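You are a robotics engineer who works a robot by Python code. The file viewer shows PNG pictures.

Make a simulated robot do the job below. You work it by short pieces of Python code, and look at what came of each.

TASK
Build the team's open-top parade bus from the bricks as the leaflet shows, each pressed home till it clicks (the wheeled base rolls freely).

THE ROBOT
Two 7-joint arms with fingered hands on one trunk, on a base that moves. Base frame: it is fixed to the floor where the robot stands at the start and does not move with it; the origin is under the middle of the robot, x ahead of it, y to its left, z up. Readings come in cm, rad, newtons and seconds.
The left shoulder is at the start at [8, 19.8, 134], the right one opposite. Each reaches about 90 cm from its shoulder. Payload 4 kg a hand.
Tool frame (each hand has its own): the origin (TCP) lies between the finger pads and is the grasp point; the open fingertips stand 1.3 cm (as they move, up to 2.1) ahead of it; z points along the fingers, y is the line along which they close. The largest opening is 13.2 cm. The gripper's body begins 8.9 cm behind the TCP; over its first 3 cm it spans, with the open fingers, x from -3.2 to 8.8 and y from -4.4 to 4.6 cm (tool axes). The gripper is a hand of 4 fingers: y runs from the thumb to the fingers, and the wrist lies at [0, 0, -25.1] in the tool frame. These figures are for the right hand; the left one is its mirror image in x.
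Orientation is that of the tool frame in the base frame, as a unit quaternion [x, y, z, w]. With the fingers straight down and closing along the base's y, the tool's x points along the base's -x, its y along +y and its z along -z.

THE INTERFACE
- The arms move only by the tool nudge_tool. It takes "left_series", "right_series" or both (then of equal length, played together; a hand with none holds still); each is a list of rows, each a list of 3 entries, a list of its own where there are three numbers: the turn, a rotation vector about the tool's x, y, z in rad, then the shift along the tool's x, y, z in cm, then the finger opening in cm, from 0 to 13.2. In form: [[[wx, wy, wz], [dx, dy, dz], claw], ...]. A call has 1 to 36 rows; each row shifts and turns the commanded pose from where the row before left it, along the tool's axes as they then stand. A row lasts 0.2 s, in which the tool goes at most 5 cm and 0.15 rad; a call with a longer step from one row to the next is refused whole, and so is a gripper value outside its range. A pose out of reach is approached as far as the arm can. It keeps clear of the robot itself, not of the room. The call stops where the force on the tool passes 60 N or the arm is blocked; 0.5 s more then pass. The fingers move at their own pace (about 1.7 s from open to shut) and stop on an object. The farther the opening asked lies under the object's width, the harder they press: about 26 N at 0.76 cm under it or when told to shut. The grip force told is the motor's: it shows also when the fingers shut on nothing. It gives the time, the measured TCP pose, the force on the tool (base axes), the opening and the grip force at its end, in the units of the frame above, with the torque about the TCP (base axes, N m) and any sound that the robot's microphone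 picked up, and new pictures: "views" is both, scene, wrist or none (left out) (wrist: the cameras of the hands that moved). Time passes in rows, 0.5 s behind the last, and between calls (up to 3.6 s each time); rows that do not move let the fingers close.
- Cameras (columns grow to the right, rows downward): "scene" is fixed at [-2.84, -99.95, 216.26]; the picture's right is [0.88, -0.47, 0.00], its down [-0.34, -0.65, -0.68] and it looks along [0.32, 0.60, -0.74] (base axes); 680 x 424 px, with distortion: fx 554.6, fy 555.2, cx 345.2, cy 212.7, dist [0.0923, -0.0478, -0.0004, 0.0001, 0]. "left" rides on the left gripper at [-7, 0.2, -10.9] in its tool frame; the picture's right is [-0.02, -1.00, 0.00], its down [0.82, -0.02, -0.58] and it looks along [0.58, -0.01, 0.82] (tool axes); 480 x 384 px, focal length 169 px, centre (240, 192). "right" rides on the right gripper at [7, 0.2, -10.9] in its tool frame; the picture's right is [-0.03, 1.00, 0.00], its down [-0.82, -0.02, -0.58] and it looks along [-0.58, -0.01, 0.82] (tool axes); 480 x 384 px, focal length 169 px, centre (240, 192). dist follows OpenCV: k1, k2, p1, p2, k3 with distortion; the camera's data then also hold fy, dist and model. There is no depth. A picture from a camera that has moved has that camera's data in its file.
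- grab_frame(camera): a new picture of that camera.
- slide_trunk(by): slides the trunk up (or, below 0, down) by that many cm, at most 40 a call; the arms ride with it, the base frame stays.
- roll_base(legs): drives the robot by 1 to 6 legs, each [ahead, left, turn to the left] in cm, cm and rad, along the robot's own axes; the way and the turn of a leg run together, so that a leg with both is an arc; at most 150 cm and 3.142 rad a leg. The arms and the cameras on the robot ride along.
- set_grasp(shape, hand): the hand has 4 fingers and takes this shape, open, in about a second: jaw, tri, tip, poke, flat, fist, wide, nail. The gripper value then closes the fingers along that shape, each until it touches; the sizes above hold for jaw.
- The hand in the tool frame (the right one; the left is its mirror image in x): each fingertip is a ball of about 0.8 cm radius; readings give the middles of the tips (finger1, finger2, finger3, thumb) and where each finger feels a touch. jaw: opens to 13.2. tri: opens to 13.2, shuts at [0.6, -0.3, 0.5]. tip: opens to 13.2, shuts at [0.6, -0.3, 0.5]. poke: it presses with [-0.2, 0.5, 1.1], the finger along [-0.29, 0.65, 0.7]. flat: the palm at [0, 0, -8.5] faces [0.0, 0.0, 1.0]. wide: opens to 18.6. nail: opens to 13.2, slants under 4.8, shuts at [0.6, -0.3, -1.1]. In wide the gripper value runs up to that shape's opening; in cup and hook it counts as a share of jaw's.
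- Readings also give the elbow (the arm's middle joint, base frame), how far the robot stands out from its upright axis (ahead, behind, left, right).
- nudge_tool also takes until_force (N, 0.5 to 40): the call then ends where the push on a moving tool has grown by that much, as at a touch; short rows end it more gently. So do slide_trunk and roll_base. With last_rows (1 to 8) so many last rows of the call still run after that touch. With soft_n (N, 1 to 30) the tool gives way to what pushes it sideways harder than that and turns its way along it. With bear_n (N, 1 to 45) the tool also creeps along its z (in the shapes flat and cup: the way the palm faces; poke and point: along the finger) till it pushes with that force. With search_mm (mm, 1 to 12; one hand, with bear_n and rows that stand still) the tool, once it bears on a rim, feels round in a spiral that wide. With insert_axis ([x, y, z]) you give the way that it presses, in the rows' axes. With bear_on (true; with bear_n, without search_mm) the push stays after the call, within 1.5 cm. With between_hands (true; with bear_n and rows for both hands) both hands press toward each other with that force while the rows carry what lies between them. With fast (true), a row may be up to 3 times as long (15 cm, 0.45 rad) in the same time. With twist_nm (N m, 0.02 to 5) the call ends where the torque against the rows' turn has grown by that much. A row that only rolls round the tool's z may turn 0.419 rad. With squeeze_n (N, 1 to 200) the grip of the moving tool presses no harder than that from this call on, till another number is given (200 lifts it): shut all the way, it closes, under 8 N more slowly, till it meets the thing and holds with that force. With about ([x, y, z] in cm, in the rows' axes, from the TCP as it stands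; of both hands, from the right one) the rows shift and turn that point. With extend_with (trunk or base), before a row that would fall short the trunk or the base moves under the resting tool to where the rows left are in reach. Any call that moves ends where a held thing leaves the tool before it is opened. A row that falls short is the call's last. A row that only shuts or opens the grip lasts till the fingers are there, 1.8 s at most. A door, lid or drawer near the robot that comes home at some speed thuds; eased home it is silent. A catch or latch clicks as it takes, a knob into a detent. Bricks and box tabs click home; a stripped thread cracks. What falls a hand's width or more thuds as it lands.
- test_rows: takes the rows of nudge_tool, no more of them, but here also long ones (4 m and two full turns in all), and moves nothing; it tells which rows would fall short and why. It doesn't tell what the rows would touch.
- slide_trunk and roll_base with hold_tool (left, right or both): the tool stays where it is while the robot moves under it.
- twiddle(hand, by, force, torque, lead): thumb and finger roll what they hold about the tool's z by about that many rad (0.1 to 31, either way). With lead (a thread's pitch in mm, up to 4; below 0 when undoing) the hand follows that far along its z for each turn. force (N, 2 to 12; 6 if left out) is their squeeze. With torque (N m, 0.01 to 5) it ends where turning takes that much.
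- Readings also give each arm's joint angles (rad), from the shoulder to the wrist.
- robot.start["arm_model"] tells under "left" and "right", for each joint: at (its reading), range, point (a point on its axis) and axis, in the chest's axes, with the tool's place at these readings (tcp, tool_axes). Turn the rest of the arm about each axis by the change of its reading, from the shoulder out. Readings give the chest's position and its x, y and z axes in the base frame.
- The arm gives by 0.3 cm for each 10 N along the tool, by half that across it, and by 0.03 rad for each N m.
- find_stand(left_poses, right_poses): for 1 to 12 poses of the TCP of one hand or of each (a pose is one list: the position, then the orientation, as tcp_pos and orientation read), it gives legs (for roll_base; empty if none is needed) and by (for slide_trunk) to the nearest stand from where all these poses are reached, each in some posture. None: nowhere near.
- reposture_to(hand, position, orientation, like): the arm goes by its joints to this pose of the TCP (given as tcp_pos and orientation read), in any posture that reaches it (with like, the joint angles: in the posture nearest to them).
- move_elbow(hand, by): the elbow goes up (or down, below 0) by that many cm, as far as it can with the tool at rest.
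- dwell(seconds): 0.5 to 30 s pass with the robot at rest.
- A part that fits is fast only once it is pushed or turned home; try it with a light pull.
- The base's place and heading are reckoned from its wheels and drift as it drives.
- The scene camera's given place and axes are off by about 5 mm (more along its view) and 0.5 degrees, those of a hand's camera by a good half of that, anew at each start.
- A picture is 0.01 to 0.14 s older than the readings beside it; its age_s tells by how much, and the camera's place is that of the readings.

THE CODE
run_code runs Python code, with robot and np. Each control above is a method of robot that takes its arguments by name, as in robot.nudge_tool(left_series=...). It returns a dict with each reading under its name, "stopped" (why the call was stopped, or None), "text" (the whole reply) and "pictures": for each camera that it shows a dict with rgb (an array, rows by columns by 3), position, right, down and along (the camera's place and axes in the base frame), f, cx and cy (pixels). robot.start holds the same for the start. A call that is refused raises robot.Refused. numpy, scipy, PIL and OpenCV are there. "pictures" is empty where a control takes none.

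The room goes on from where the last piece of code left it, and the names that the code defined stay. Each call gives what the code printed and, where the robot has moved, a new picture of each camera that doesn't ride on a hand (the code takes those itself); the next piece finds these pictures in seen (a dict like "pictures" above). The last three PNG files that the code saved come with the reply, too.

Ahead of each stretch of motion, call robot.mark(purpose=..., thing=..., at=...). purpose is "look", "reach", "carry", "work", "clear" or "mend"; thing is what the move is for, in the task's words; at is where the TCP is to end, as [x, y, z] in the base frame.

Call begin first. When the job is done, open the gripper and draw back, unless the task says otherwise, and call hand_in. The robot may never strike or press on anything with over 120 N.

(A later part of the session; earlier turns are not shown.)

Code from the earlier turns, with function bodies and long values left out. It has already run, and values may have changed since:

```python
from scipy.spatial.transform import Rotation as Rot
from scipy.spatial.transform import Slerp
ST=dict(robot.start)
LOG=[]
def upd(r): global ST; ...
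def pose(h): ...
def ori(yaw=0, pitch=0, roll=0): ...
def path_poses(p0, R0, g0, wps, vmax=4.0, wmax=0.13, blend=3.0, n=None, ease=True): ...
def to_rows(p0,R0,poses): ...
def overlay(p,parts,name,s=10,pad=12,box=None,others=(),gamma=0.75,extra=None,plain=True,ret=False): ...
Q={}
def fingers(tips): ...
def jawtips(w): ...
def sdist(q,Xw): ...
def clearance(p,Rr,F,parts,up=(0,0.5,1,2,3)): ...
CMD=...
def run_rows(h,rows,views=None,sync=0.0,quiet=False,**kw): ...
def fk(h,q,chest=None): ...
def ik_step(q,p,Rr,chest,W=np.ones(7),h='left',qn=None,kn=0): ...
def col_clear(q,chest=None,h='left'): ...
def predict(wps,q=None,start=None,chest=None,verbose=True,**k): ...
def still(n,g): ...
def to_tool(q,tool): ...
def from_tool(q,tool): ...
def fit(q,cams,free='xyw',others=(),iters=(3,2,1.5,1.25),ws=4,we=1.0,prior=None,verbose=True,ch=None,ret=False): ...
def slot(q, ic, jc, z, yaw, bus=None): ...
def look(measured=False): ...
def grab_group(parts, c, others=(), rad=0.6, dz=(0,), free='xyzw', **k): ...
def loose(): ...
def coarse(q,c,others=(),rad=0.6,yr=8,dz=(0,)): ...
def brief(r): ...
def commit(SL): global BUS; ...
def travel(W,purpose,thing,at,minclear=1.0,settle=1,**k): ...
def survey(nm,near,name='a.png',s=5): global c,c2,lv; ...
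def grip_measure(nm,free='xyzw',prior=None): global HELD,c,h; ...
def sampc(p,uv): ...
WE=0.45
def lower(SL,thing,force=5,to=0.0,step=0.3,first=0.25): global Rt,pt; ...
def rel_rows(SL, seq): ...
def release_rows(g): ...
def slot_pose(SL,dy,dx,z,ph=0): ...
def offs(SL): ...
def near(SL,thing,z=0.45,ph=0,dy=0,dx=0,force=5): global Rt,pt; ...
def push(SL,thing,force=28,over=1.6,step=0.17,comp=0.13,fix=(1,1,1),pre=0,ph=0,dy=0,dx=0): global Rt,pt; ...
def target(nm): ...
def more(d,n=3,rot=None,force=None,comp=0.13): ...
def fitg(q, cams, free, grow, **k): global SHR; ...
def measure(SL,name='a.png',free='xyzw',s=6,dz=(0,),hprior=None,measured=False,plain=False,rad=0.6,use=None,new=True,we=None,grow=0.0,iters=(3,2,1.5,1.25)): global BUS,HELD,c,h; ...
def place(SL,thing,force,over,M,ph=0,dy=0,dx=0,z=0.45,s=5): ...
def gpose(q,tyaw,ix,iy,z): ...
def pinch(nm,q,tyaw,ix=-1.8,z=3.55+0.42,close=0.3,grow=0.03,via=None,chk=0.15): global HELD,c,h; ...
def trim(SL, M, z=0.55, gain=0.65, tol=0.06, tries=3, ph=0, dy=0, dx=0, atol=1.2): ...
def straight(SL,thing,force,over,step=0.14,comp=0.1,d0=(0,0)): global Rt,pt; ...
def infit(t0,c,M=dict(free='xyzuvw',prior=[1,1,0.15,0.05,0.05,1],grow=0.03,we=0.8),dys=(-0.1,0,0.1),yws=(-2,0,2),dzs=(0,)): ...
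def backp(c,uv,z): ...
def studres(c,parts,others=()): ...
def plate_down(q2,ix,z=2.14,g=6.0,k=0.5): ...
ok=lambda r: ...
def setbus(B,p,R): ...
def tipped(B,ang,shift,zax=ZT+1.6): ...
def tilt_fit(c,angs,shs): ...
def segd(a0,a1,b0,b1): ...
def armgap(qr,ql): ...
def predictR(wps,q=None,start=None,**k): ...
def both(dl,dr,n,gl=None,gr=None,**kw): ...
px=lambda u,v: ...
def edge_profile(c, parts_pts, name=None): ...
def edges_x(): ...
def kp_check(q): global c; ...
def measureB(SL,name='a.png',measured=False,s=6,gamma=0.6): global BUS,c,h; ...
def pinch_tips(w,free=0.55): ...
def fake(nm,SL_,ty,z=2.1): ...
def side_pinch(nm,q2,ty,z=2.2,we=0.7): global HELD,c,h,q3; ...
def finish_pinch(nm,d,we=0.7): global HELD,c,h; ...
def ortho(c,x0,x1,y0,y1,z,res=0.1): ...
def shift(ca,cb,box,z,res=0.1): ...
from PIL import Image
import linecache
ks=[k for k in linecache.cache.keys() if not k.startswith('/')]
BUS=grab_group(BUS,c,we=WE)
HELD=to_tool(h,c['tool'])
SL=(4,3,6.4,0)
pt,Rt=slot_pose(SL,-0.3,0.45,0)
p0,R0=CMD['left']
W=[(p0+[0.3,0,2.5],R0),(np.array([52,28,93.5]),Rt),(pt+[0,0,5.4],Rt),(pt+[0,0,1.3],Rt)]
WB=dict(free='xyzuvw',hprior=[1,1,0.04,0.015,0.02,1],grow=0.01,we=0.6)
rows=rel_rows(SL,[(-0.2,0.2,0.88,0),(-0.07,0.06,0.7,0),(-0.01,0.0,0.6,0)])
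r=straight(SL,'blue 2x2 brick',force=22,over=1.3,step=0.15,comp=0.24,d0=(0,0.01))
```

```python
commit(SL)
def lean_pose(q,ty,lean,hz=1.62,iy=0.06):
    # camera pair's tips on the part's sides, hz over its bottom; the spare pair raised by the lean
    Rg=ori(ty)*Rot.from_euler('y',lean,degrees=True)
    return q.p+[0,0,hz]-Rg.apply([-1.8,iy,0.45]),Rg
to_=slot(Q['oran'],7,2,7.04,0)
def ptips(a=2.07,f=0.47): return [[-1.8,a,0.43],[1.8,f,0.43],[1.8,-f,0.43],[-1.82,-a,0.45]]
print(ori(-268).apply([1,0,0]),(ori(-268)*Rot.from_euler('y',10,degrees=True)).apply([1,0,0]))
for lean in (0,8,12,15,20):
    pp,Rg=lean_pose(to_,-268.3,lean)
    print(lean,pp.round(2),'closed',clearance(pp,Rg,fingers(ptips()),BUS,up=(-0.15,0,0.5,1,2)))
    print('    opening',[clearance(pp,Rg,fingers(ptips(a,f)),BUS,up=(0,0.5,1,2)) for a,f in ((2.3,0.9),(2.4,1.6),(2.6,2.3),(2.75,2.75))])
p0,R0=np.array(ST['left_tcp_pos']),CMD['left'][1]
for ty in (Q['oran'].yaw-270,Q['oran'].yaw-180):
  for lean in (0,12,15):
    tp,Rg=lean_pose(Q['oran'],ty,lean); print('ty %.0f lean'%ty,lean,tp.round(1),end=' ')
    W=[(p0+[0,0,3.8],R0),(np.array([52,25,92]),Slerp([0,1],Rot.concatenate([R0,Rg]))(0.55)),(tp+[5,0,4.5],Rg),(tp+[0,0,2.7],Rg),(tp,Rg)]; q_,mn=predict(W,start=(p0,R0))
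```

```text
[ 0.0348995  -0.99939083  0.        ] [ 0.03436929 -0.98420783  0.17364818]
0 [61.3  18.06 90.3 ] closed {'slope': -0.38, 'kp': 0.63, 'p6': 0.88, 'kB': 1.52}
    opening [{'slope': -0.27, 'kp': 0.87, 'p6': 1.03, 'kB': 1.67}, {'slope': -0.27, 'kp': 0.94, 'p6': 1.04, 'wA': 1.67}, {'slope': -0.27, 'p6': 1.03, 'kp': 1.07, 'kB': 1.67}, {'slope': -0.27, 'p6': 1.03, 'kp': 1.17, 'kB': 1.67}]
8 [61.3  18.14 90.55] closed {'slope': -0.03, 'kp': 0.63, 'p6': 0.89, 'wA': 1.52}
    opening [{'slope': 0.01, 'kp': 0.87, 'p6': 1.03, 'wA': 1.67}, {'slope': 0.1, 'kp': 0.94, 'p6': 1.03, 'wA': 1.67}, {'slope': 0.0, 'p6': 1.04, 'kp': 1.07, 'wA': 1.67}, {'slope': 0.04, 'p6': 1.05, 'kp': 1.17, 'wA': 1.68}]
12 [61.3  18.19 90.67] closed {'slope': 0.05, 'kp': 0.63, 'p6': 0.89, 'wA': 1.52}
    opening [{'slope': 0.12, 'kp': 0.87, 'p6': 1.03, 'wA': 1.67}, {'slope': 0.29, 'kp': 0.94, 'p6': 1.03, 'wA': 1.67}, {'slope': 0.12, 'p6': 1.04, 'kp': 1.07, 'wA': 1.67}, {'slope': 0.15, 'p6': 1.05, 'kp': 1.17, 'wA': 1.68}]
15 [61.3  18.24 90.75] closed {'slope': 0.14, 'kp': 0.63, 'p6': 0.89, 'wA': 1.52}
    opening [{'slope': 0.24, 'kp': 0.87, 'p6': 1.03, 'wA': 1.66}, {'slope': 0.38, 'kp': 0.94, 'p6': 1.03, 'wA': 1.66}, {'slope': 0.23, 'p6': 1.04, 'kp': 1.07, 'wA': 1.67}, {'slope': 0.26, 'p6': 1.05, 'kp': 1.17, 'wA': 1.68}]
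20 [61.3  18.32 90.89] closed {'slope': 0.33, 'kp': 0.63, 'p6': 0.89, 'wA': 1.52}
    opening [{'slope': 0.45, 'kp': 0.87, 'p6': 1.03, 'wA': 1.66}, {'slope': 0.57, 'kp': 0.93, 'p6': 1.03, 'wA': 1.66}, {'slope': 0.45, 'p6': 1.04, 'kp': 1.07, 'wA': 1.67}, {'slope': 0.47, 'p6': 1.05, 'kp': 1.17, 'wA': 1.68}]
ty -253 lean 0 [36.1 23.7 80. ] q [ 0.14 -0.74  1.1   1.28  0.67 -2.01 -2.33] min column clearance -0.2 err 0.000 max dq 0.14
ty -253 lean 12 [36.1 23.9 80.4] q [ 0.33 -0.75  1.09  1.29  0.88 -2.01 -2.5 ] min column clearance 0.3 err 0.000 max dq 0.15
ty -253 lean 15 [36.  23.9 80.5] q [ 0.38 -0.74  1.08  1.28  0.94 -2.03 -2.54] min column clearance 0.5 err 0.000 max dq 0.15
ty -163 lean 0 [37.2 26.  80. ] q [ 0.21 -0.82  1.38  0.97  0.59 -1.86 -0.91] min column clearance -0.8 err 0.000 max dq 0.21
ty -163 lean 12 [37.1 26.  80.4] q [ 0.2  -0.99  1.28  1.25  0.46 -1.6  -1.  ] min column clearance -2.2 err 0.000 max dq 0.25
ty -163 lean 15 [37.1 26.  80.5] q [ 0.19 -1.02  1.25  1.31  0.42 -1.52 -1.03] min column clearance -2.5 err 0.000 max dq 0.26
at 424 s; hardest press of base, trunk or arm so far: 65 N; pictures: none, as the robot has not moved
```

```python
ch0=np.array(ST['chest position']); q0=np.array(ST['left_joint angles'])
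def stud_pose(q,ty,ix=1.82): 
    Rg=ori(ty); return q.p+[0,0,q.H+1.53]-Rg.apply([ix,0.05,0]),Rg
tb_=slot(Q['brown'],4,3,8.32,0); tt_=slot(Q['tan'],2,1,8.32,0)
for dz in (0,4,6,8):
    ch=ch0+[0,0,dz]; print('--- trunk +',dz)
    for nm,(tp,Rg),(pp,Rp) in [('stud+x',stud_pose(Q['oran'],Q['oran'].yaw-270),stud_pose(to_,-268.3)),('stud-x',stud_pose(Q['oran'],Q['oran'].yaw-270,-1.82),stud_pose(to_,-268.3,-1.82)),('lean22',lean_pose(Q['oran'],Q['oran'].yaw-270,22),lean_pose(to_,-268.3,22))]:
        s0=(p0+[0,0,dz],R0)
        W=[(np.array([52,25,92]),Slerp([0,1],Rot.concatenate([R0,Rg]))(0.55)),(tp+[5,0,4.5],Rg),(tp+[0,0,2.7],Rg),(tp,Rg)]; print(nm,end=' '); q_,mn=predict(W,start=s0,chest=ch)
        W=[(tp+[0.6,0,1.8],Rg),(tp+[7,-1,4],Rg),(np.array([52,21,94]),Rp),(pp+[0,0,4],Rp),(pp,Rp)]; print('      ',end=' '); predict(W,q=q_,start=(tp,Rg),chest=ch)
print(Q['oran'].H,Q['brown'].H,Q['tan'].H)
```

```text
--- trunk + 0
stud+x q [ 0.27 -0.76  1.1   1.33  0.7  -2.07 -2.42] min column clearance 0.2 err 0.000 max dq 0.16
       q [ 0.04  0.35  0.82  0.58  0.77 -2.19 -2.38] min column clearance 0.3 err 0.000 max dq 0.19
stud-x q [ 0.14 -0.76  1.12  1.31  0.7  -2.06 -2.3 ] min column clearance -0.4 err 0.000 max dq 0.13
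       q [-0.03  0.36  0.83  0.56  0.77 -2.18 -2.32] min column clearance -0.2 err 0.000 max dq 0.19
lean22 q [ 0.49 -0.72  1.07  1.26  1.08 -2.07 -2.61] min column clearance 0.8 err 0.000 max dq 0.16
       q [ 0.15  0.38  0.76  0.54  1.12 -2.13 -2.48] min column clearance 0.9 err 0.000 max dq 0.19
--- trunk + 4
stud+x q [ 0.27 -0.7   1.01  1.27  0.62 -1.92 -2.5 ] min column clearance 0.7 err 0.000 max dq 0.16
       q [ 0.04  0.37  0.73  0.56  0.69 -2.05 -2.46] min column clearance 0.9 err 0.000 max dq 0.18
stud-x q [ 0.14 -0.7   1.03  1.25  0.62 -1.92 -2.38] min column clearance 0.3 err 0.000 max dq 0.13
       q [-0.03  0.37  0.74  0.55  0.68 -2.04 -2.4 ] min column clearance 0.5 err 0.000 max dq 0.19
lean22 q [ 0.49 -0.65  0.96  1.19  1.01 -1.94 -2.72] min column clearance 1.6 err 0.000 max dq 0.16
       q [ 0.15  0.41  0.65  0.52  1.05 -2.   -2.59] min column clearance 1.8 err 0.000 max dq 0.18
--- trunk + 6
stud+x q [ 0.27 -0.67  0.96  1.23  0.59 -1.85 -2.54] min column clearance 1.1 err 0.000 max dq 0.16
       q [ 0.04  0.38  0.68  0.55  0.65 -1.97 -2.5 ] min column clearance 1.3 err 0.000 max dq 0.18
stud-x q [ 0.14 -0.67  0.98  1.21  0.59 -1.85 -2.41] min column clearance 0.7 err 0.000 max dq 0.13
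       q [-0.03  0.39  0.69  0.54  0.65 -1.97 -2.44] min column clearance 0.9 err 0.000 max dq 0.18
lean22 q [ 0.49 -0.61  0.91  1.16  0.97 -1.87 -2.77] min column clearance 2.1 err 0.000 max dq 0.16
       q [ 0.15  0.44  0.59  0.51  1.01 -1.93 -2.64] min column clearance 2.3 err 0.000 max dq 0.18
--- trunk + 8
stud+x q [ 0.27 -0.64  0.92  1.2   0.56 -1.78 -2.57] min column clearance 1.5 err 0.000 max dq 0.16
       q [ 0.04  0.4   0.63  0.53  0.61 -1.9  -2.54] min column clearance 1.7 err 0.000 max dq 0.18
stud-x q [ 0.14 -0.63  0.93  1.18  0.55 -1.78 -2.44] min column clearance 1.1 err 0.000 max dq 0.13
       q [-0.03  0.41  0.63  0.52  0.61 -1.89 -2.47] min column clearance 1.3 err 0.000 max dq 0.18
lean22 q [ 0.49 -0.57  0.85  1.12  0.94 -1.81 -2.82] min column clearance 2.6 err 0.000 max dq 0.16
       q [ 0.15  0.47  0.52  0.48  0.97 -1.86 -2.7 ] min column clearance 2.8 err 0.000 max dq 0.18
1.92 1.92 1.92
at 424 s; hardest press of base, trunk or arm so far: 65 N; pictures: none, as the robot has not moved
```

```python
def null_move(q,dz):
    q=np.array(q,float); pts,Rt_,ax=fk('left',q); P,RR=pts[-1].copy(),Rot.from_matrix(Rt_); z0=pts[3][2]
    for it in range(200):
        pts,Rt_,ax=fk('left',q); e=z0+dz-pts[3][2]
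        if abs(e)<0.02: break
        J=np.array([np.r_[np.cross(ax[i],pts[-1]-pts[i])/100,ax[i]] for i in range(7)]).T; nv=np.linalg.svd(J)[2][-1]
        g=(fk('left',q+nv*1e-4)[0][3][2]-pts[3][2])/1e-4
        if abs(g)<0.3: break
        q=q+nv*np.clip(e/g,-0.03,0.03); q,_=ik_step(q,P,RR,None)
    return q,fk('left',q)[0][3][2]-z0
tp,Rg=stud_pose(Q['oran'],Q['oran'].yaw-270,-1.82); pp,Rp=stud_pose(to_,-268.3,-1.82)
print('elbow model',fk('left',q0)[0][3].round(1),q0)
for where,Wa in (('over bus',[(p0+[0,0,3.8],R0)]),('midway',[(p0+[0,0,3.8],R0),(np.array([52,25,92]),Slerp([0,1],Rot.concatenate([R0,Rg]))(0.55)),(tp+[6,0,4.5],Rg)])):
    qa,_=predict(Wa,start=(p0,R0),verbose=False)
    for dz in (-4,-2,-1,1,2):
        qb,got=null_move(qa,dz); print(where,dz,'got %.1f'%got,qb.round(2),end=' -> ')
        W=([(np.array([52,25,92]),Slerp([0,1],Rot.concatenate([R0,Rg]))(0.55))] if where=='over bus' else [])+[(tp+[3,0,4.0],Rg),(tp+[0,0,2.7],Rg),(tp,Rg)]
        predict(W,q=qb,start=Wa[-1])
for ix in (1.82,-1.82):
    pp,Rp=stud_pose(to_,-268.3,ix); a=1.45
    tips=[[-1.8,0.5,0.45],[1.8,a,0.45],[1.8,-a,0.45],[-1.8,-0.5,0.45]] if ix>0 else ptips(a)
    print(ix,clearance(pp,Rp,fingers(tips),BUS,up=(-0.1,0,0.5,1,2)),clearance(pp,Rp,fingers(jawtips(2.8)),BUS,up=(0,0.5,1,2)))
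```

```text
elbow model [ 33.5  21.8 117.7] [ 0.084  0.541  0.73   0.325  0.614 -1.937 -0.993]
over bus -4 got -4.0 [ 0.08  0.59  0.5   0.69  0.78 -2.24 -0.82] -> q [ 0.14 -0.41  0.49  1.77  0.87 -2.34 -2.13] min column clearance 4.3 err 0.000 max dq 0.15
over bus -2 got -2.0 [ 0.08  0.55  0.69  0.49  0.72 -2.14 -0.88] -> q [ 0.14 -0.6   0.83  1.53  0.78 -2.2  -2.22] min column clearance 1.6 err 0.000 max dq 0.15
over bus -1 got -1.0 [ 0.08  0.54  0.76  0.39  0.69 -2.09 -0.91] -> q [ 0.14 -0.68  0.98  1.42  0.74 -2.13 -2.26] min column clearance 0.5 err 0.000 max dq 0.15
over bus 1 got 1.0 [ 0.08  0.55  0.87  0.21  0.63 -1.99 -0.96] -> q [ 0.14 -0.85  1.29  1.17  0.65 -1.97 -2.35] min column clearance -1.3 err 0.000 max dq 0.15
over bus 2 got 2.0 [ 0.08  0.56  0.91  0.13  0.61 -1.94 -0.99] -> q [ 0.14 -0.93  1.46  1.02  0.6  -1.88 -2.4 ] min column clearance -1.9 err 0.000 max dq 0.15
midway -4 got -4.0 [ 0.12 -0.37  0.82  1.45  0.95 -2.45 -2.02] -> q [ 0.14 -0.52  0.68  1.64  0.82 -2.27 -2.18] min column clearance 2.7 err 0.000 max dq 0.08
midway -2 got -2.0 [ 0.12 -0.49  1.04  1.28  0.86 -2.33 -2.11] -> q [ 0.14 -0.65  0.92  1.46  0.75 -2.16 -2.24] min column clearance 0.9 err 0.000 max dq 0.08
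midway -1 got -1.0 [ 0.12 -0.54  1.14  1.2   0.82 -2.27 -2.15] -> q [ 0.14 -0.71  1.03  1.38  0.72 -2.11 -2.27] min column clearance 0.1 err 0.000 max dq 0.08
midway 1 got 1.0 [ 0.12 -0.62  1.32  1.04  0.76 -2.17 -2.22] -> q [ 0.14 -0.81  1.23  1.22  0.67 -2.01 -2.33] min column clearance -1.0 err 0.000 max dq 0.09
midway 2 got 2.0 [ 0.12 -0.66  1.4   0.96  0.73 -2.12 -2.25] -> q [ 0.14 -0.86  1.32  1.15  0.64 -1.96 -2.36] min column clearance -1.5 err 0.000 max dq 0.09
1.82 {'blue': 0.37, 'slope': 1.49, 'kp': 1.7, 'p6': 2.29} {'blue': 0.35, 'slope': 1.47, 'kp': 1.86, 'p6': 2.27}
-1.82 {'slope': 0.62, 'kp': 1.72, 'p6': 2.31, 'blue': 2.79} {'slope': 0.58, 'kp': 1.86, 'p6': 2.27, 'blue': 2.79}
at 424 s; hardest press of base, trunk or arm so far: 65 N; pictures: none, as the robot has not moved
```

```python
robot.mark(purpose='clear',thing='blue 2x2 brick',at=[64.33,24.92,93.2])
p0,R0=CMD['left']; p1=np.array([64.35,24.95,89.68])
rows=to_rows(p0,R0,[(p0+(p1-p0)*s_,R0,0) for s_ in (0.5,1)])+still(1,3.8)
r=run_rows('left',rows,quiet=True,squeeze_n=200); brief(r)
c=look(True); BUS=grab_group(BUS,c,we=WE); studres(c,BUS[-1:]); overlay(c,BUS[-4:],'b.png',s=5,gamma=0.7)
```

```text
pos [64.35, 24.85, 89.49] cmd [64.35 24.95 89.68] F [0.3, 0.0, 0.4] T [0.01, -0.04, 0.01] w 3.83 gf 0.0 heard None stop  col 19.5 []
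BUS p [61.088 22.921 80.185] yaw 91.69 tilt [0. 0.] e/rms/s/rms 475 0.41 25 0.34 sd [0.   0.   0.01 0.05]
 blue i 4.5 j 3.5 dx,dy [0.023 0.004] w 0.82
 blue i 4.5 j 2.5 dx,dy [-0.004  0.004] w 0.97
 blue i 3.5 j 3.5 dx,dy [0.055 0.   ] w 0.60
 blue i 3.5 j 2.5 dx,dy [-0.004 -0.008] w 0.98
at 426 s; hardest press of base, trunk or arm so far: 65 N; pictures: scene, b.png
```

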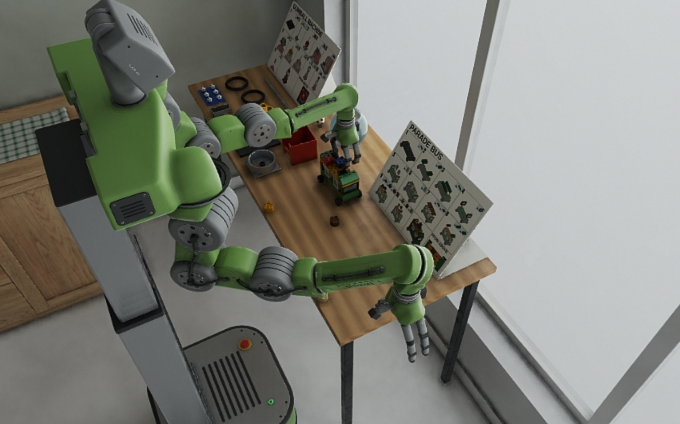

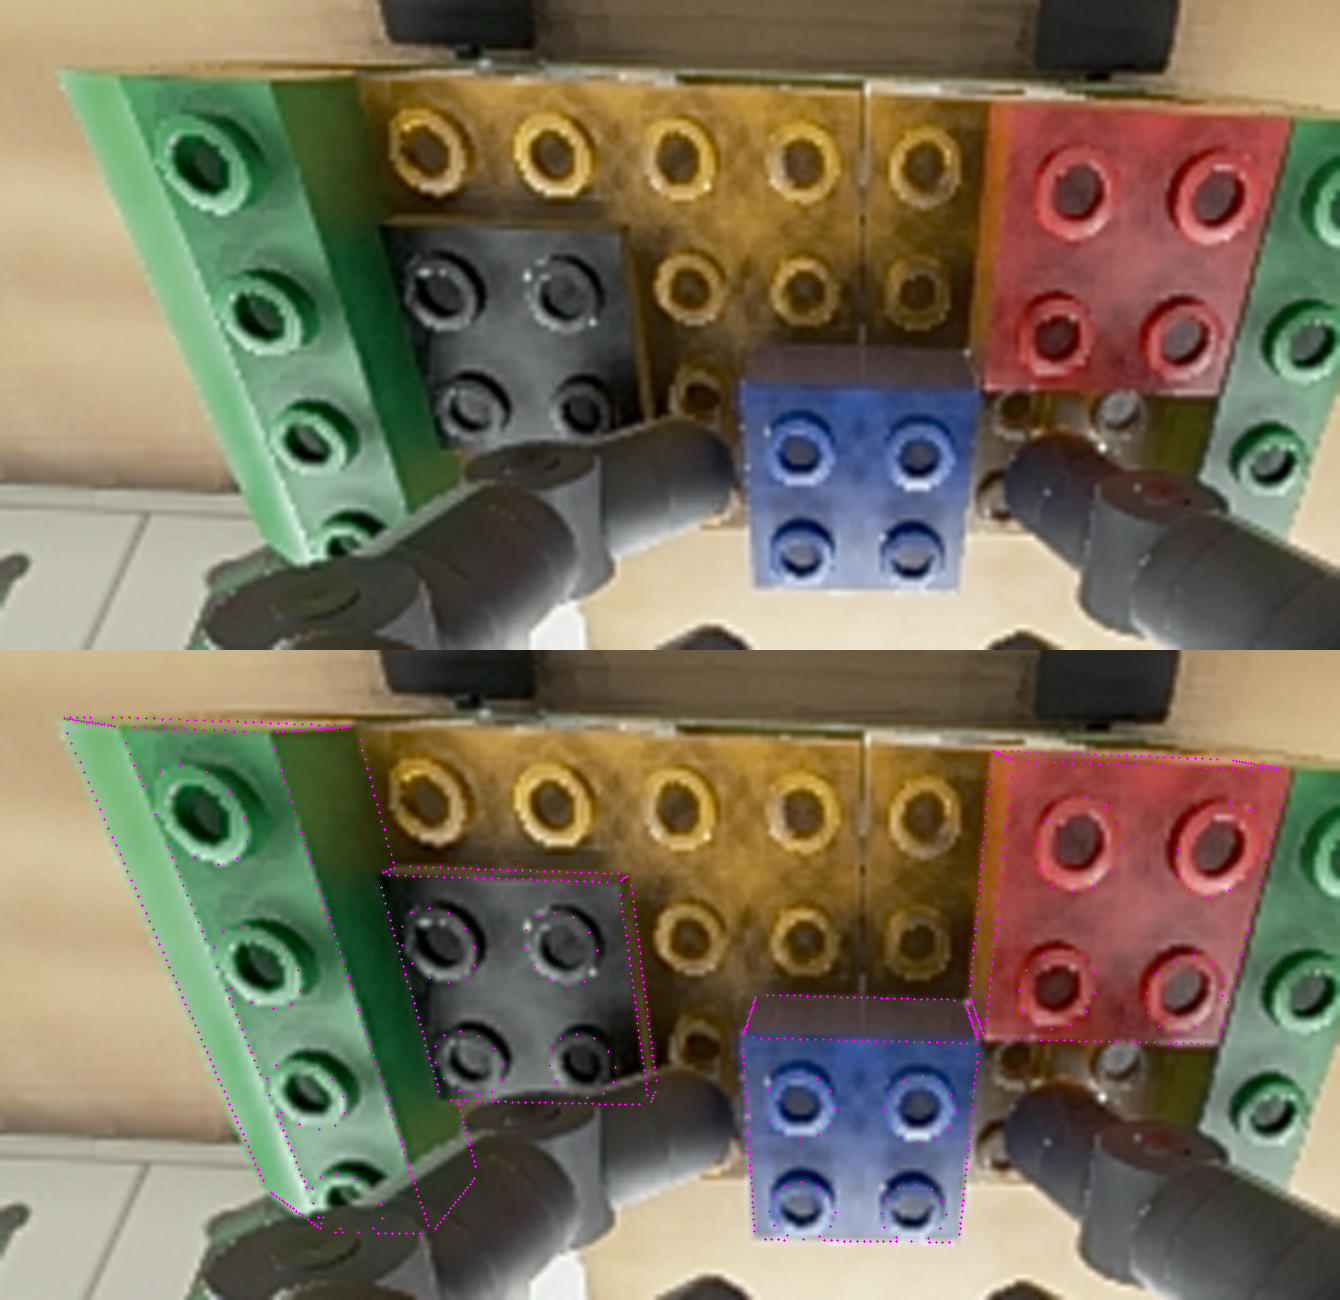

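```python
p0,R0=CMD['left']
r=run_rows('left',to_rows(p0,R0,[(p0+d,R0,3.8) for d in np.array([[0,0,0.8],[0,0,2.2],[-0.3,0,3.5],[-0.8,0,4.2]])]),quiet=True); brief(r)
tp,Rg=stud_pose(Q['oran'],Q['oran'].yaw-270,-1.82)
robot.mark(purpose='reach',thing='orange round brick',at=[float(x) for x in tp])
r=upd(robot.move_elbow(hand='left',by=-4)); brief(r); print(r['left_joint angles'],r['left_elbow'],r['chest position'])
p0,R0=CMD['left']
W=[(np.array([52,24.8,93]),Slerp([0,1],Rot.concatenate([R0,Rg]))(0.55)),(tp+[1.5,0,6.5],Rg),(tp+[0,0,2.4],Rg)]
predict(W+[(tp,Rg)]); print(min(min(clearance(pp,Rr,fingers(jawtips(3.8)),BUS+loose(),up=(0,)).values()) for pp,Rr,_ in path_poses(p0,R0,5,W,vmax=3.0,blend=2.0)))
```

```text
pos [63.28, 24.92, 93.75] cmd [63.55 24.95 93.88] F [0.7, -0.3, 0.0] T [-0.01, 0.01, 0.03] w 3.8 gf 0.0 heard None stop  col 18.4 []
pos [63.3, 24.89, 93.78] cmd [63.55 24.95 93.88] F [0.2, 0.0, 0.0] T [-0.01, 0.02, 0.0] w 3.8 gf 0.1 heard None stop  col 18.4 []
[0.087, 0.456, 0.923, 0.309, 0.689, -2.079, -0.923] [32.33, 22.03, 118.84] [0.43, -0.06, 133.74]
q [ 0.14 -0.78  1.14  1.3   0.69 -2.04 -2.31] min column clearance -0.8 err 0.000 max dq 0.15
2.04
at 428 s; hardest press of base, trunk or arm so far: 65 N; pictures: scene
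```

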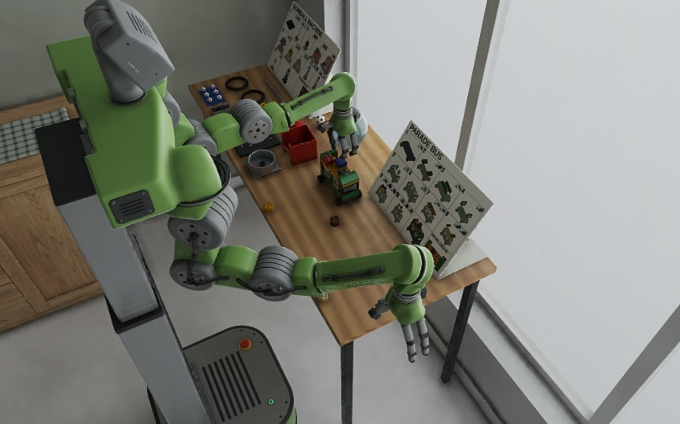

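```python
print(r['text'][:1500])
```

```text
t: 427.8
left_tcp_pos: [63.3, 24.89, 93.78]
left_orientation: [1.0, 0.017, 0.0, -0.009]
left_contact_force: [0.2, 0.0, 0.0]
left_torque: [-0.01, 0.02, 0.0]
left_gripper_width: 3.8
left_grasp_force: 0.1
left_shape: jaw
left_fingertips: [[-1.81, 2.7, 0.51], [1.77, 2.72, 0.55], [1.84, -2.69, 0.54], [-1.8, -2.65, 0.48]]
left_joint angles: [0.087, 0.456, 0.923, 0.309, 0.689, -2.079, -0.923]
left_elbow: [32.33, 22.03, 118.84]
right_tcp_pos: [42.07, -45.05, 100.13]
right_orientation: [-0.002, 1.0, 0.001, 0.0]
right_contact_force: [0.6, -0.2, 0.5]
right_torque: [0.0, -0.01, 0.01]
right_gripper_width: 13.07
right_grasp_force: 0.1
right_shape: jaw
right_fingertips: [[1.71, 7.4, 0.52], [-1.85, 7.42, 0.5], [-1.75, -7.41, 0.52], [1.81, -7.42, 0.46]]
right_joint angles: [0.644, -0.257, 1.538, 0.714, 2.04, 2.649, -0.183]
right_elbow: [18.19, -27.4, 116.42]
trunk travel left (down, up): [-75.0, 9.0]
robot x, y, heading: [0.11, 0.04, -0.002]
stands out: [69.3, 27.5, 31.4, 53.4]
chest position: [0.43, -0.06, 133.74]
chest axes: [[1.0, 0.0, -0.0027], [0.0, 1.0, 0.0005], [0.0027, -0.0005, 1.0]]
hardest press of base, trunk or arm so far: 65 N
stops so far: 1
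at 428 s; hardest press of base, trunk or arm so far: 65 N; pictures: none, as the robot has not moved
```

```python
p0,R0=CMD['left']; Rm=Slerp([0,1],Rot.concatenate([R0,Rg]))(0.45)
W=[(np.array([52.5,24.6,93.5]),Rm)]
qa,_=predict(W)
hov=tp+[0,0,3.2]
qh,_=predict(W+[(hov,Rg)])
for dz in (-4,-5,-6):
    qb,got=null_move(qh,dz); print(dz,round(got,1),qb.round(2),'col %.1f'%col_clear(qb))
qb,_=null_move(qh,-5)
for s_ in np.linspace(0,1,9):
    q_=qa+(qb-qa)*s_; P,Rr,_=fk('left',q_); print(P[-1].round(1),'tool z',Rr[:,2].round(2),'col %.1f'%col_clear(q_),'elbow',P[3].round(0))
predict([(tp,Rg)],q=qb,start=(hov,Rg))
pp,Rp=stud_pose(to_,-268.3,-1.82); predict([(tp+[0.6,0,1.8],Rg),(np.array([52,21,94]),Rp),(pp+[0,0,4],Rp),(pp,Rp)],q=qb,start=(hov,Rg))
```

```text
q [ 0.1  -0.17  1.36  0.65  0.83 -2.3  -1.39] min column clearance 8.2 err 0.000 max dq 0.13
q [ 0.14 -0.84  1.25  1.31  0.74 -2.14 -2.26] min column clearance -1.0 err 0.000 max dq 0.15
-4 -4.0 [ 0.14 -0.61  0.86  1.61  0.88 -2.36 -2.11] col 1.7
-5 -5.0 [ 0.14 -0.54  0.74  1.69  0.93 -2.42 -2.07] col 2.6
-6 -6.0 [ 0.14 -0.47  0.6   1.79  0.98 -2.49 -2.02] col 3.8
[52.5 24.6 93.5] tool z [ 0.01  0.01 -1.  ] col 8.2 elbow [ 22.  21. 114.]
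[51.2 24.6 91.8] tool z [ 0.    0.01 -1.  ] col 7.4 elbow [ 21.  21. 112.]
[49.6 24.6 90.2] tool z [ 0.    0.01 -1.  ] col 6.7 elbow [ 19.  21. 111.]
[47.8 24.6 88.8] tool z [ 0.    0.01 -1.  ] col 6.0 elbow [ 18.  21. 109.]
[45.8 24.5 87.5] tool z [ 0.    0.01 -1.  ] col 5.3 elbow [ 16.  21. 107.]
[43.6 24.3 86.4] tool z [ 0.  0. -1.] col 4.6 elbow [ 14.  20. 106.]
[41.2 24.2 85.6] tool z [ 0.  0. -1.] col 3.9 elbow [ 11.  20. 105.]
[38.7 24.  85. ] tool z [ 0.  0. -1.] col 3.3 elbow [  9.  20. 104.]
[36.1 23.7 84.6] tool z [ 0.  0. -1.] col 2.6 elbow [  6.  19. 104.]
q [ 0.14 -0.5   0.63  1.68  0.83 -2.28 -2.17] min column clearance 2.9 err 0.000 max dq 0.05
q [-0.03  0.45  0.47  0.94  0.89 -2.38 -2.19] min column clearance 3.2 err 0.000 max dq 0.17
at 428 s; hardest press of base, trunk or arm so far: 65 N; pictures: none, as the robot has not moved
```

```python
qb,_=null_move(qh,-6)
r=travel(W,'reach','orange round brick',tp,grip=(2.8,2),vmax=3.2,settle=0,minclear=2)
r=upd(robot.reposture_to(hand='left',position=[float(x) for x in hov],orientation=[float(x) for x in Rg.as_quat()],like=[float(x) for x in qb])); CMD['left']=(hov.copy(),Rg); brief(r); print(r['left_joint angles'],r['chest position'],r['t'])
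print(np.degrees((pose('left')[1]*Rg.inv()).as_rotvec()).round(2))
c=look(); q2=fit(coarse(Q['oran'],c,rad=0.6,yr=6),[c],'xyzw',prior=[1,1,0.15,1]); print(to_tool(q2,c['tool']).p.round(2)); overlay(c,[q2],'a.png',s=8,pad=25)
```

```text
q [ 0.1  -0.17  1.36  0.65  0.83 -2.3  -1.39] min column clearance 8.2 err 0.000 max dq 0.13
pos [52.41, 24.45, 93.45] cmd [52.47 24.56 93.48] F [-0.3, -0.1, -0.6] T [0.03, 0.02, -0.02] w 2.9 gf 0.0 heard None stop  col 8.1 []
pos [36.08, 23.77, 84.72] cmd [36.09 23.71 84.62] F [0.4, -1.4, 0.6] T [-0.02, 0.01, 0.0] w 2.9 gf 0.1 heard None stop  col -1.1 []
[0.138, -0.848, 1.267, 1.307, 0.733, -2.136, -2.253] [0.11, -0.06, 133.75] 431.9
[ 0.18 -0.14 -0.1 ]
oran p [35.336 25.513 77.98 ] yaw 17.16 tilt [0. 0.] grow 0.004 e/rms/s/rms 87 0.25 4 0.16 sd [0.01 0.03 0.1  0.51]
[-1.94  0.21  6.64]
at 432 s; hardest press of base, trunk or arm so far: 65 N; pictures: scene, a.png
```

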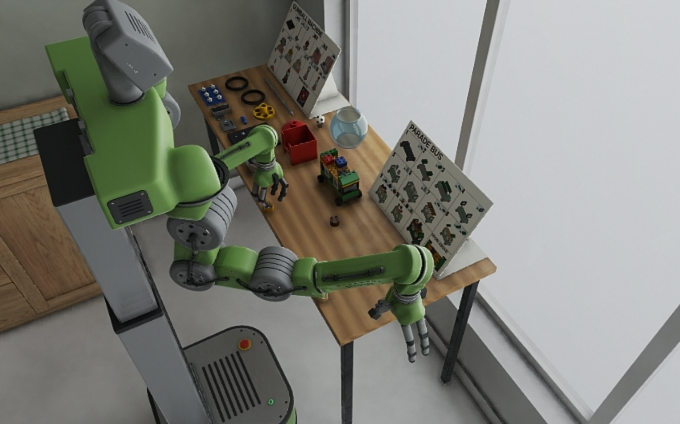

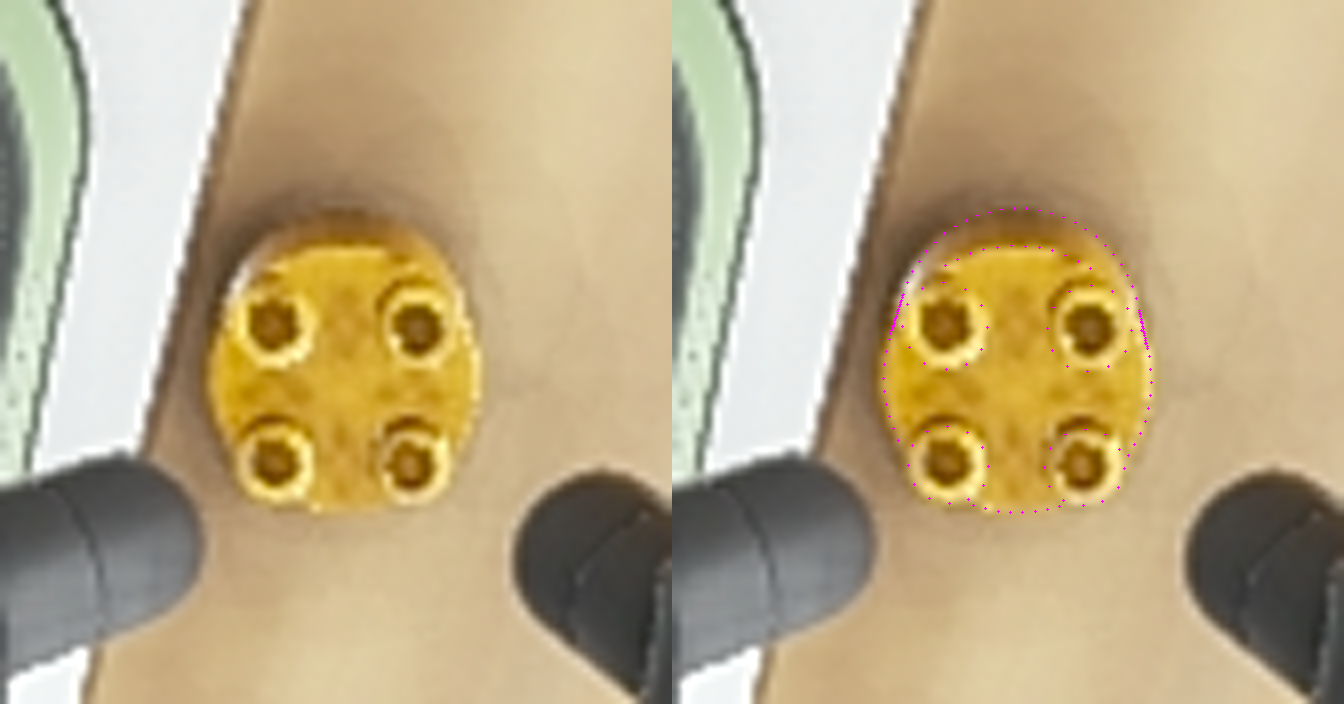

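```python
print(r['text'][:1500])
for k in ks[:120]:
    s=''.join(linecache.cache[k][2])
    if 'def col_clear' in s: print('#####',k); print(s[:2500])
Image.fromarray(seen['scene']['rgb'][40:300,80:340]).resize((1300,1300),Image.LANCZOS).save('a.png')
```

```text
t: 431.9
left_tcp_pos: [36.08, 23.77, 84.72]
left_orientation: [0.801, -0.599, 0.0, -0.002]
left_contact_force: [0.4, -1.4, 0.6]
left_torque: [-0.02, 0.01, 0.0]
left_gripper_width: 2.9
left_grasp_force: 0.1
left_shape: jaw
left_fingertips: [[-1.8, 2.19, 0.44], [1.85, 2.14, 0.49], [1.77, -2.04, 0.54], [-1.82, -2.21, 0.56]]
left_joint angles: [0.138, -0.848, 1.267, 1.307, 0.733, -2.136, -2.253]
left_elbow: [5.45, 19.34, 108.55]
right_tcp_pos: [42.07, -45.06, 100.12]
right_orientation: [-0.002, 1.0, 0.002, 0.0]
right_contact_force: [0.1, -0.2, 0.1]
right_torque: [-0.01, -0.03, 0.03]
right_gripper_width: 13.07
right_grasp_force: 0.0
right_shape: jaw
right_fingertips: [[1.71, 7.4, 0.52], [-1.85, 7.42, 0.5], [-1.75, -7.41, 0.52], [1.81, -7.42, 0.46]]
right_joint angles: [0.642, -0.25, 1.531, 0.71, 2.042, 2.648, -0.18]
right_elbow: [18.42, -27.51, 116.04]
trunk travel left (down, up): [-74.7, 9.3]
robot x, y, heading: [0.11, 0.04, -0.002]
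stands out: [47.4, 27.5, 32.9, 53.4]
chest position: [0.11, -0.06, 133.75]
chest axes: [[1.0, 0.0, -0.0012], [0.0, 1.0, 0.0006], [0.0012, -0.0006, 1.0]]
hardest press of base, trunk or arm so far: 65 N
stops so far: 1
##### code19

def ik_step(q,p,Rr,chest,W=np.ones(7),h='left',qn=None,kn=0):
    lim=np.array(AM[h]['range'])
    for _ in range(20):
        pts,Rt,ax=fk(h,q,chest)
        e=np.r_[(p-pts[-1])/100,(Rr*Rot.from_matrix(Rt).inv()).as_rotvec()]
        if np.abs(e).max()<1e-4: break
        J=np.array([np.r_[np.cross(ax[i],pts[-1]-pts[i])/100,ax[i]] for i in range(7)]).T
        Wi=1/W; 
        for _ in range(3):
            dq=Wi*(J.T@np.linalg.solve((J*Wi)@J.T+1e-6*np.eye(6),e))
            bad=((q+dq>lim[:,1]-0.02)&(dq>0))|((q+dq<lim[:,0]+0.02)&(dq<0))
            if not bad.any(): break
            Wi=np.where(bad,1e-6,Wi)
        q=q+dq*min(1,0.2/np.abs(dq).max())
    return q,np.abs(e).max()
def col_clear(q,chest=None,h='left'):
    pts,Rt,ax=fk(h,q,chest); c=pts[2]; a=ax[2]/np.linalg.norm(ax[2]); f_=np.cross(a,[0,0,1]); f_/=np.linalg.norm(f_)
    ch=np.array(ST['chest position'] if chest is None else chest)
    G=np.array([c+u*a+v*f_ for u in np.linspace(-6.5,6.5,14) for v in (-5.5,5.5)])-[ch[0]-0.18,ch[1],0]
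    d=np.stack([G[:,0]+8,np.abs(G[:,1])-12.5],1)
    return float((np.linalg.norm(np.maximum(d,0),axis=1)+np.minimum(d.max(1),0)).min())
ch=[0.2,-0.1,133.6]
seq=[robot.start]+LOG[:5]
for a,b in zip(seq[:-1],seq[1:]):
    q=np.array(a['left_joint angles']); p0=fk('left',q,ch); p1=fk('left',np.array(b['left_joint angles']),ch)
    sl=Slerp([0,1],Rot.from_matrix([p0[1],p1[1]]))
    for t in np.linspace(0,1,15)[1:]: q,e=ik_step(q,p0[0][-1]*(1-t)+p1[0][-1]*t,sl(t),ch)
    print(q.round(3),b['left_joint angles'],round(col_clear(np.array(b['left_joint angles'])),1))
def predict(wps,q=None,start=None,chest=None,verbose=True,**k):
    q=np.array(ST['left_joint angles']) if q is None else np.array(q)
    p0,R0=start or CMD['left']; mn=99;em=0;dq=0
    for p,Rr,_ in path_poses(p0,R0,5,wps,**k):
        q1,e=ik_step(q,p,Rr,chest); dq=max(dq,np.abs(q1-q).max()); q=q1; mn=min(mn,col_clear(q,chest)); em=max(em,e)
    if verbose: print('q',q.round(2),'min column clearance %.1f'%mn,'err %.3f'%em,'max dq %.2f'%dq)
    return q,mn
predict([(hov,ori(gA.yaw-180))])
at 432 s; hardest press of base, trunk or arm so far: 65 N; pictures: a.png
```

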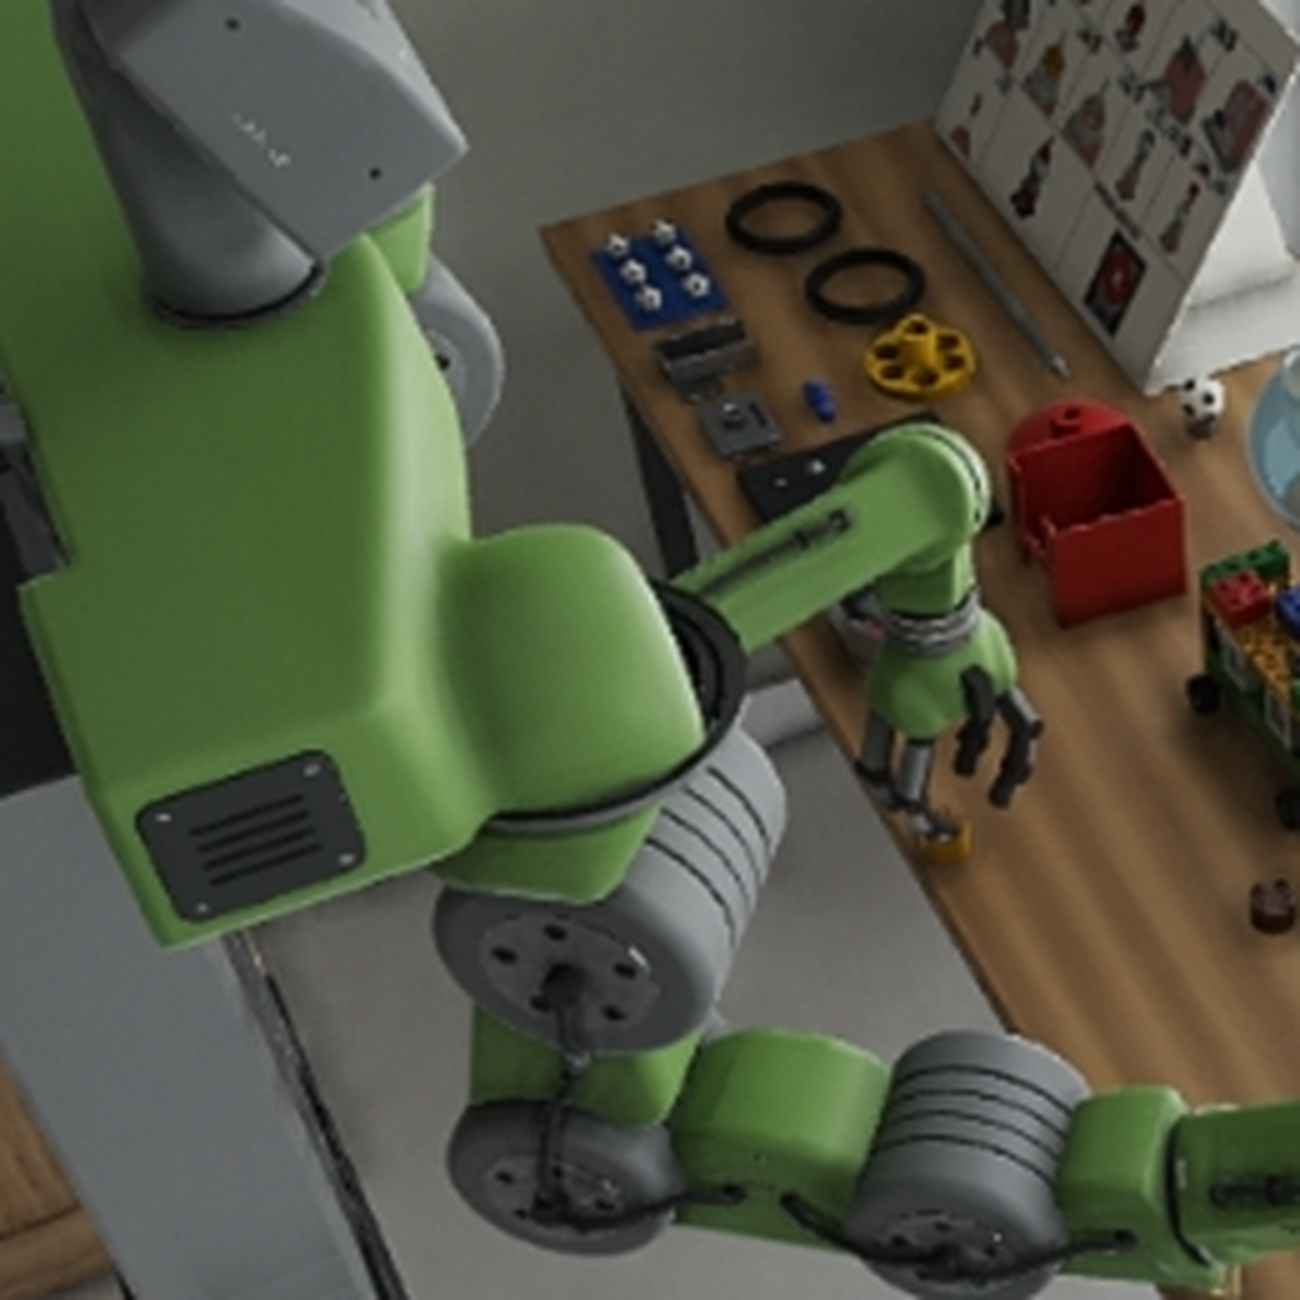

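```python
for r_ in LOG[:8]:
    q_=np.array(r_['left_joint angles']); print(r_['t'],q_.round(2),'col %.1f'%col_clear(q_,r_['chest position']),fk('left',q_,r_['chest position'])[0][2].round(1),r_.get('hardest press of base, trunk or arm so far'),r_['left_contact_force'],r_['left_tcp_pos'],str(r_['stopped'])[:100])
q_=np.array(ST['left_joint angles']); print('now',fk('left',q_)[0][2].round(1))
v=sorted((round(col_clear(np.array(x['left_joint angles']),x['chest position']),1),x['t']) for x in LOG); print(v[:14])
predict([(tp,Rg)])
```

```text
3.5 [-0.66 -0.54  1.53  0.98  0.39 -1.98  2.83] col 10.3 [  1.2  24.9 119.4] None [0.2, 0.4, 0.3] [47.78, -2.92, 98.97] None
5.8 [-0.48  0.23  0.8   0.64 -0.27 -0.99  2.51] col 11.7 [ 11.4  17.7 117.1] None [0.1, 0.2, 0.0] [73.82, -4.01, 96.55] None
7.1 [-0.52  0.14  0.69  0.69 -0.44 -0.85  2.64] col 10.4 [ 10.   18.3 116.8] None [0.4, 0.0, -1.0] [69.76, -3.95, 88.16] None
9.2 [-0.58  0.15  0.55  0.68 -0.61 -0.77  2.81] col 10.4 [ 10.1  18.1 116.9] None [0.2, 0.2, 0.2] [66.66, -5.06, 82.21] None
12.7 [ 0.15 -0.78  1.41  1.18  0.84 -1.96  1.13] col -0.5 [ -3.8  17.9 121.7] 65 N [-0.7, -0.1, 1.4] [44.61, 19.94, 89.31] stopped in row 13 (right hand): the arm was blocked; the commanded pose is now the measured one
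13.8 [ 0.15 -0.78  1.41  1.18  0.84 -1.96  1.14] col -0.5 [ -3.8  17.9 121.7] 65 N [-0.2, -1.0, -0.1] [44.6, 19.98, 89.27] None
15.3 [ 0.09 -0.52  1.4   0.88  0.79 -2.17  1.17] col 2.7 [ -0.4  19.  119. ] 65 N [1.8, 0.2, 0.1] [46.0, 22.36, 88.08] None
16.5 [ 0.09 -0.51  1.39  0.9   0.8  -2.19  1.18] col 2.8 [ -0.2  18.9 118.6] 65 N [0.0, -0.7, 0.3] [46.18, 22.2, 88.08] None
now [ -4.6  18.  122.7]
[(-1.1, 431.9), (-0.5, 12.7), (-0.5, 13.8), (0.5, 18.9), (0.9, 37.3), (1.3, 21.2), (1.3, 22.5), (1.8, 39.8), (1.8, 40.9), (2.5, 105.8), (2.7, 15.3), (2.7, 107.6), (2.7, 108.9), (2.8, 16.5)]
q [ 0.14 -0.78  1.17  1.27  0.68 -2.03 -2.32] min column clearance -0.8 err 0.000 max dq 0.04
at 432 s; hardest press of base, trunk or arm so far: 65 N; pictures: none, as the robot has not moved
```

```python
r=upd(robot.slide_trunk(by=7,hold_tool='left')); brief(r); print([l for l in r['text'].split('\n') if 'lean' in l or 'stopp' in l],r['left_joint angles'],r['chest position'],r['right_tcp_pos'])
CMD['right']=(CMD['right'][0]+[0,0,r['chest position'][2]-133.7],CMD['right'][1])
print(np.degrees((pose('left')[1]*Rg.inv()).as_rotvec()).round(2))
c=look(); q2=fit(coarse(q2,c,rad=0.6,yr=6),[c],'xyzw',prior=[1,1,0.15,1]); print(to_tool(q2,c['tool']).p.round(2)); overlay(c,[q2],'a.png',s=8,pad=25)
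predict([(tp,Rg)])
```

```text
pos [36.15, 23.7, 84.54] cmd [36.09 23.71 84.62] F [-0.2, 0.5, 0.0] T [0.0, 0.02, 0.02] w 2.9 gf 0.1 heard None stop the arm was blocked (arm near the robot's body); the commanded pose is col -1.1 []
["stopped: the arm was blocked (arm near the robot's body); the commanded pose is now the measured one"] [0.138, -0.845, 1.26, 1.299, 0.726, -2.122, -2.26] [0.3, -0.05, 133.89] [41.94, -45.11, 100.45]
[ 0.25 -0.05 -0.  ]
oran p [35.336 25.476 77.974] yaw 16.90 tilt [0. 0.] grow 0.025 e/rms/s/rms 89 0.28 4 0.1 sd [0.01 0.03 0.1  0.48]
[-1.91  0.22  6.65]
q [ 0.14 -0.79  1.17  1.27  0.67 -2.02 -2.32] min column clearance -0.8 err 0.000 max dq 0.04
at 433 s; hardest press of base, trunk or arm so far: 65 N; pictures: scene, a.png
```

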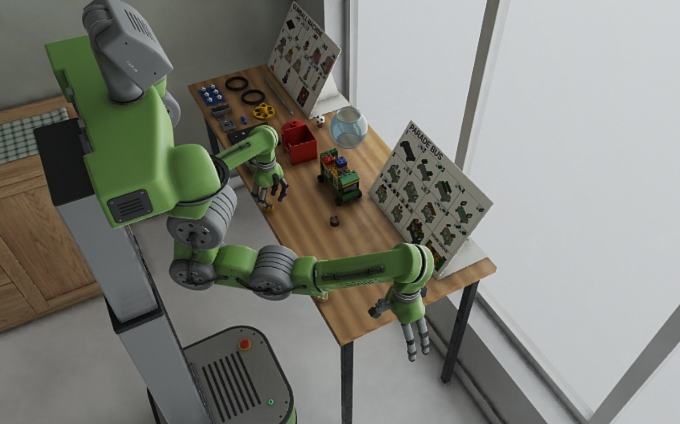

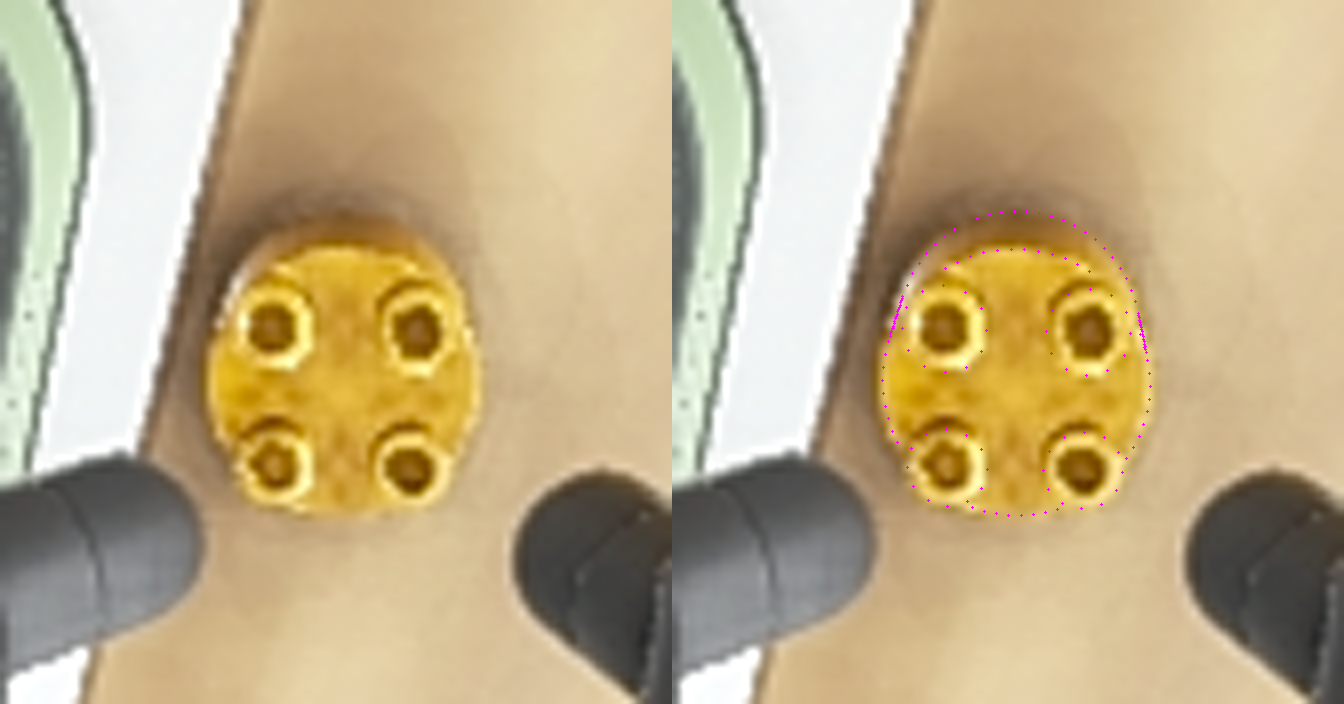

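```python
print('\n'.join(l for l in r['text'].split('\n') if not l.startswith(('right_','left_f','left_s'))))
p0,R0=CMD['left']
for nm,d in [('down',[0,0,-3.2]),('ahead',[5,0,0]),('left',[0,4,0]),('right',[0,-4,0]),('up',[0,0,3])]:
    d=np.array(d,float); rows=to_rows(p0,R0,[(p0+d*s_,R0,2.8) for s_ in (0.1,0.25,0.5,0.75,1)]); print(nm,robot.test_rows(left_series=rows)['text'][:400])
print(robot.find_stand(left_poses=[[*map(float,tp),*map(float,Rg.as_quat())]])['text'])
```

```text
t: 432.8
left_tcp_pos: [36.15, 23.7, 84.54]
left_orientation: [0.801, -0.598, -0.001, -0.002]
left_contact_force: [-0.2, 0.5, 0.0]
left_torque: [0.0, 0.02, 0.02]
left_gripper_width: 2.9
left_grasp_force: 0.1
left_joint angles: [0.138, -0.845, 1.26, 1.299, 0.726, -2.122, -2.26]
left_elbow: [5.58, 19.36, 109.03]
trunk travel left (down, up): [-74.9, 9.1]
robot x, y, heading: [0.11, 0.04, -0.002]
stands out: [47.3, 27.5, 32.9, 53.4]
chest position: [0.3, -0.05, 133.89]
chest axes: [[1.0, 0.0, -0.0014], [0.0, 1.0, 0.0006], [0.0014, -0.0006, 1.0]]
hardest press of base, trunk or arm so far: 65 N
stops so far: 2
stopped: the arm was blocked (arm near the robot's body); the commanded pose is now the measured one
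down every row is in reach
left fingertips at the last pose, as now bent (base frame): [[33.5, 24.8, 80.9], [34.5, 21.4, 80.8], [38.6, 22.6, 80.8], [37.7, 26.1, 80.9]]
ahead every row is in reach
left fingertips at the last pose, as now bent (base frame): [[38.5, 24.8, 84.1], [39.5, 21.4, 84.0], [43.6, 22.6, 84.0], [42.7, 26.1, 84.1]]
left every row is in reach
left fingertips at the last pose, as now bent (base frame): [[33.4, 28.8, 84.1], [34.5, 25.4, 84.1], [38.6, 26.6, 84.1], [37.7, 30.1, 84.1]]
right every row is in reach
left fingertips at the last pose, as now bent (base frame): [[33.5, 20.8, 84.0], [34.5, 17.4, 84.0], [38.6, 18.6, 84.0], [37.7, 22.1, 84.0]]
up every row is in reach
left fingertips at the last pose, as now bent (base frame): [[33.5, 24.8, 87.1], [34.5, 21.4, 87.0], [38.6, 22.6, 87.0], [37.7, 26.1, 87.1]]
legs: []
by: 0.0
at 433 s; hardest press of base, trunk or arm so far: 65 N; pictures: scene
```

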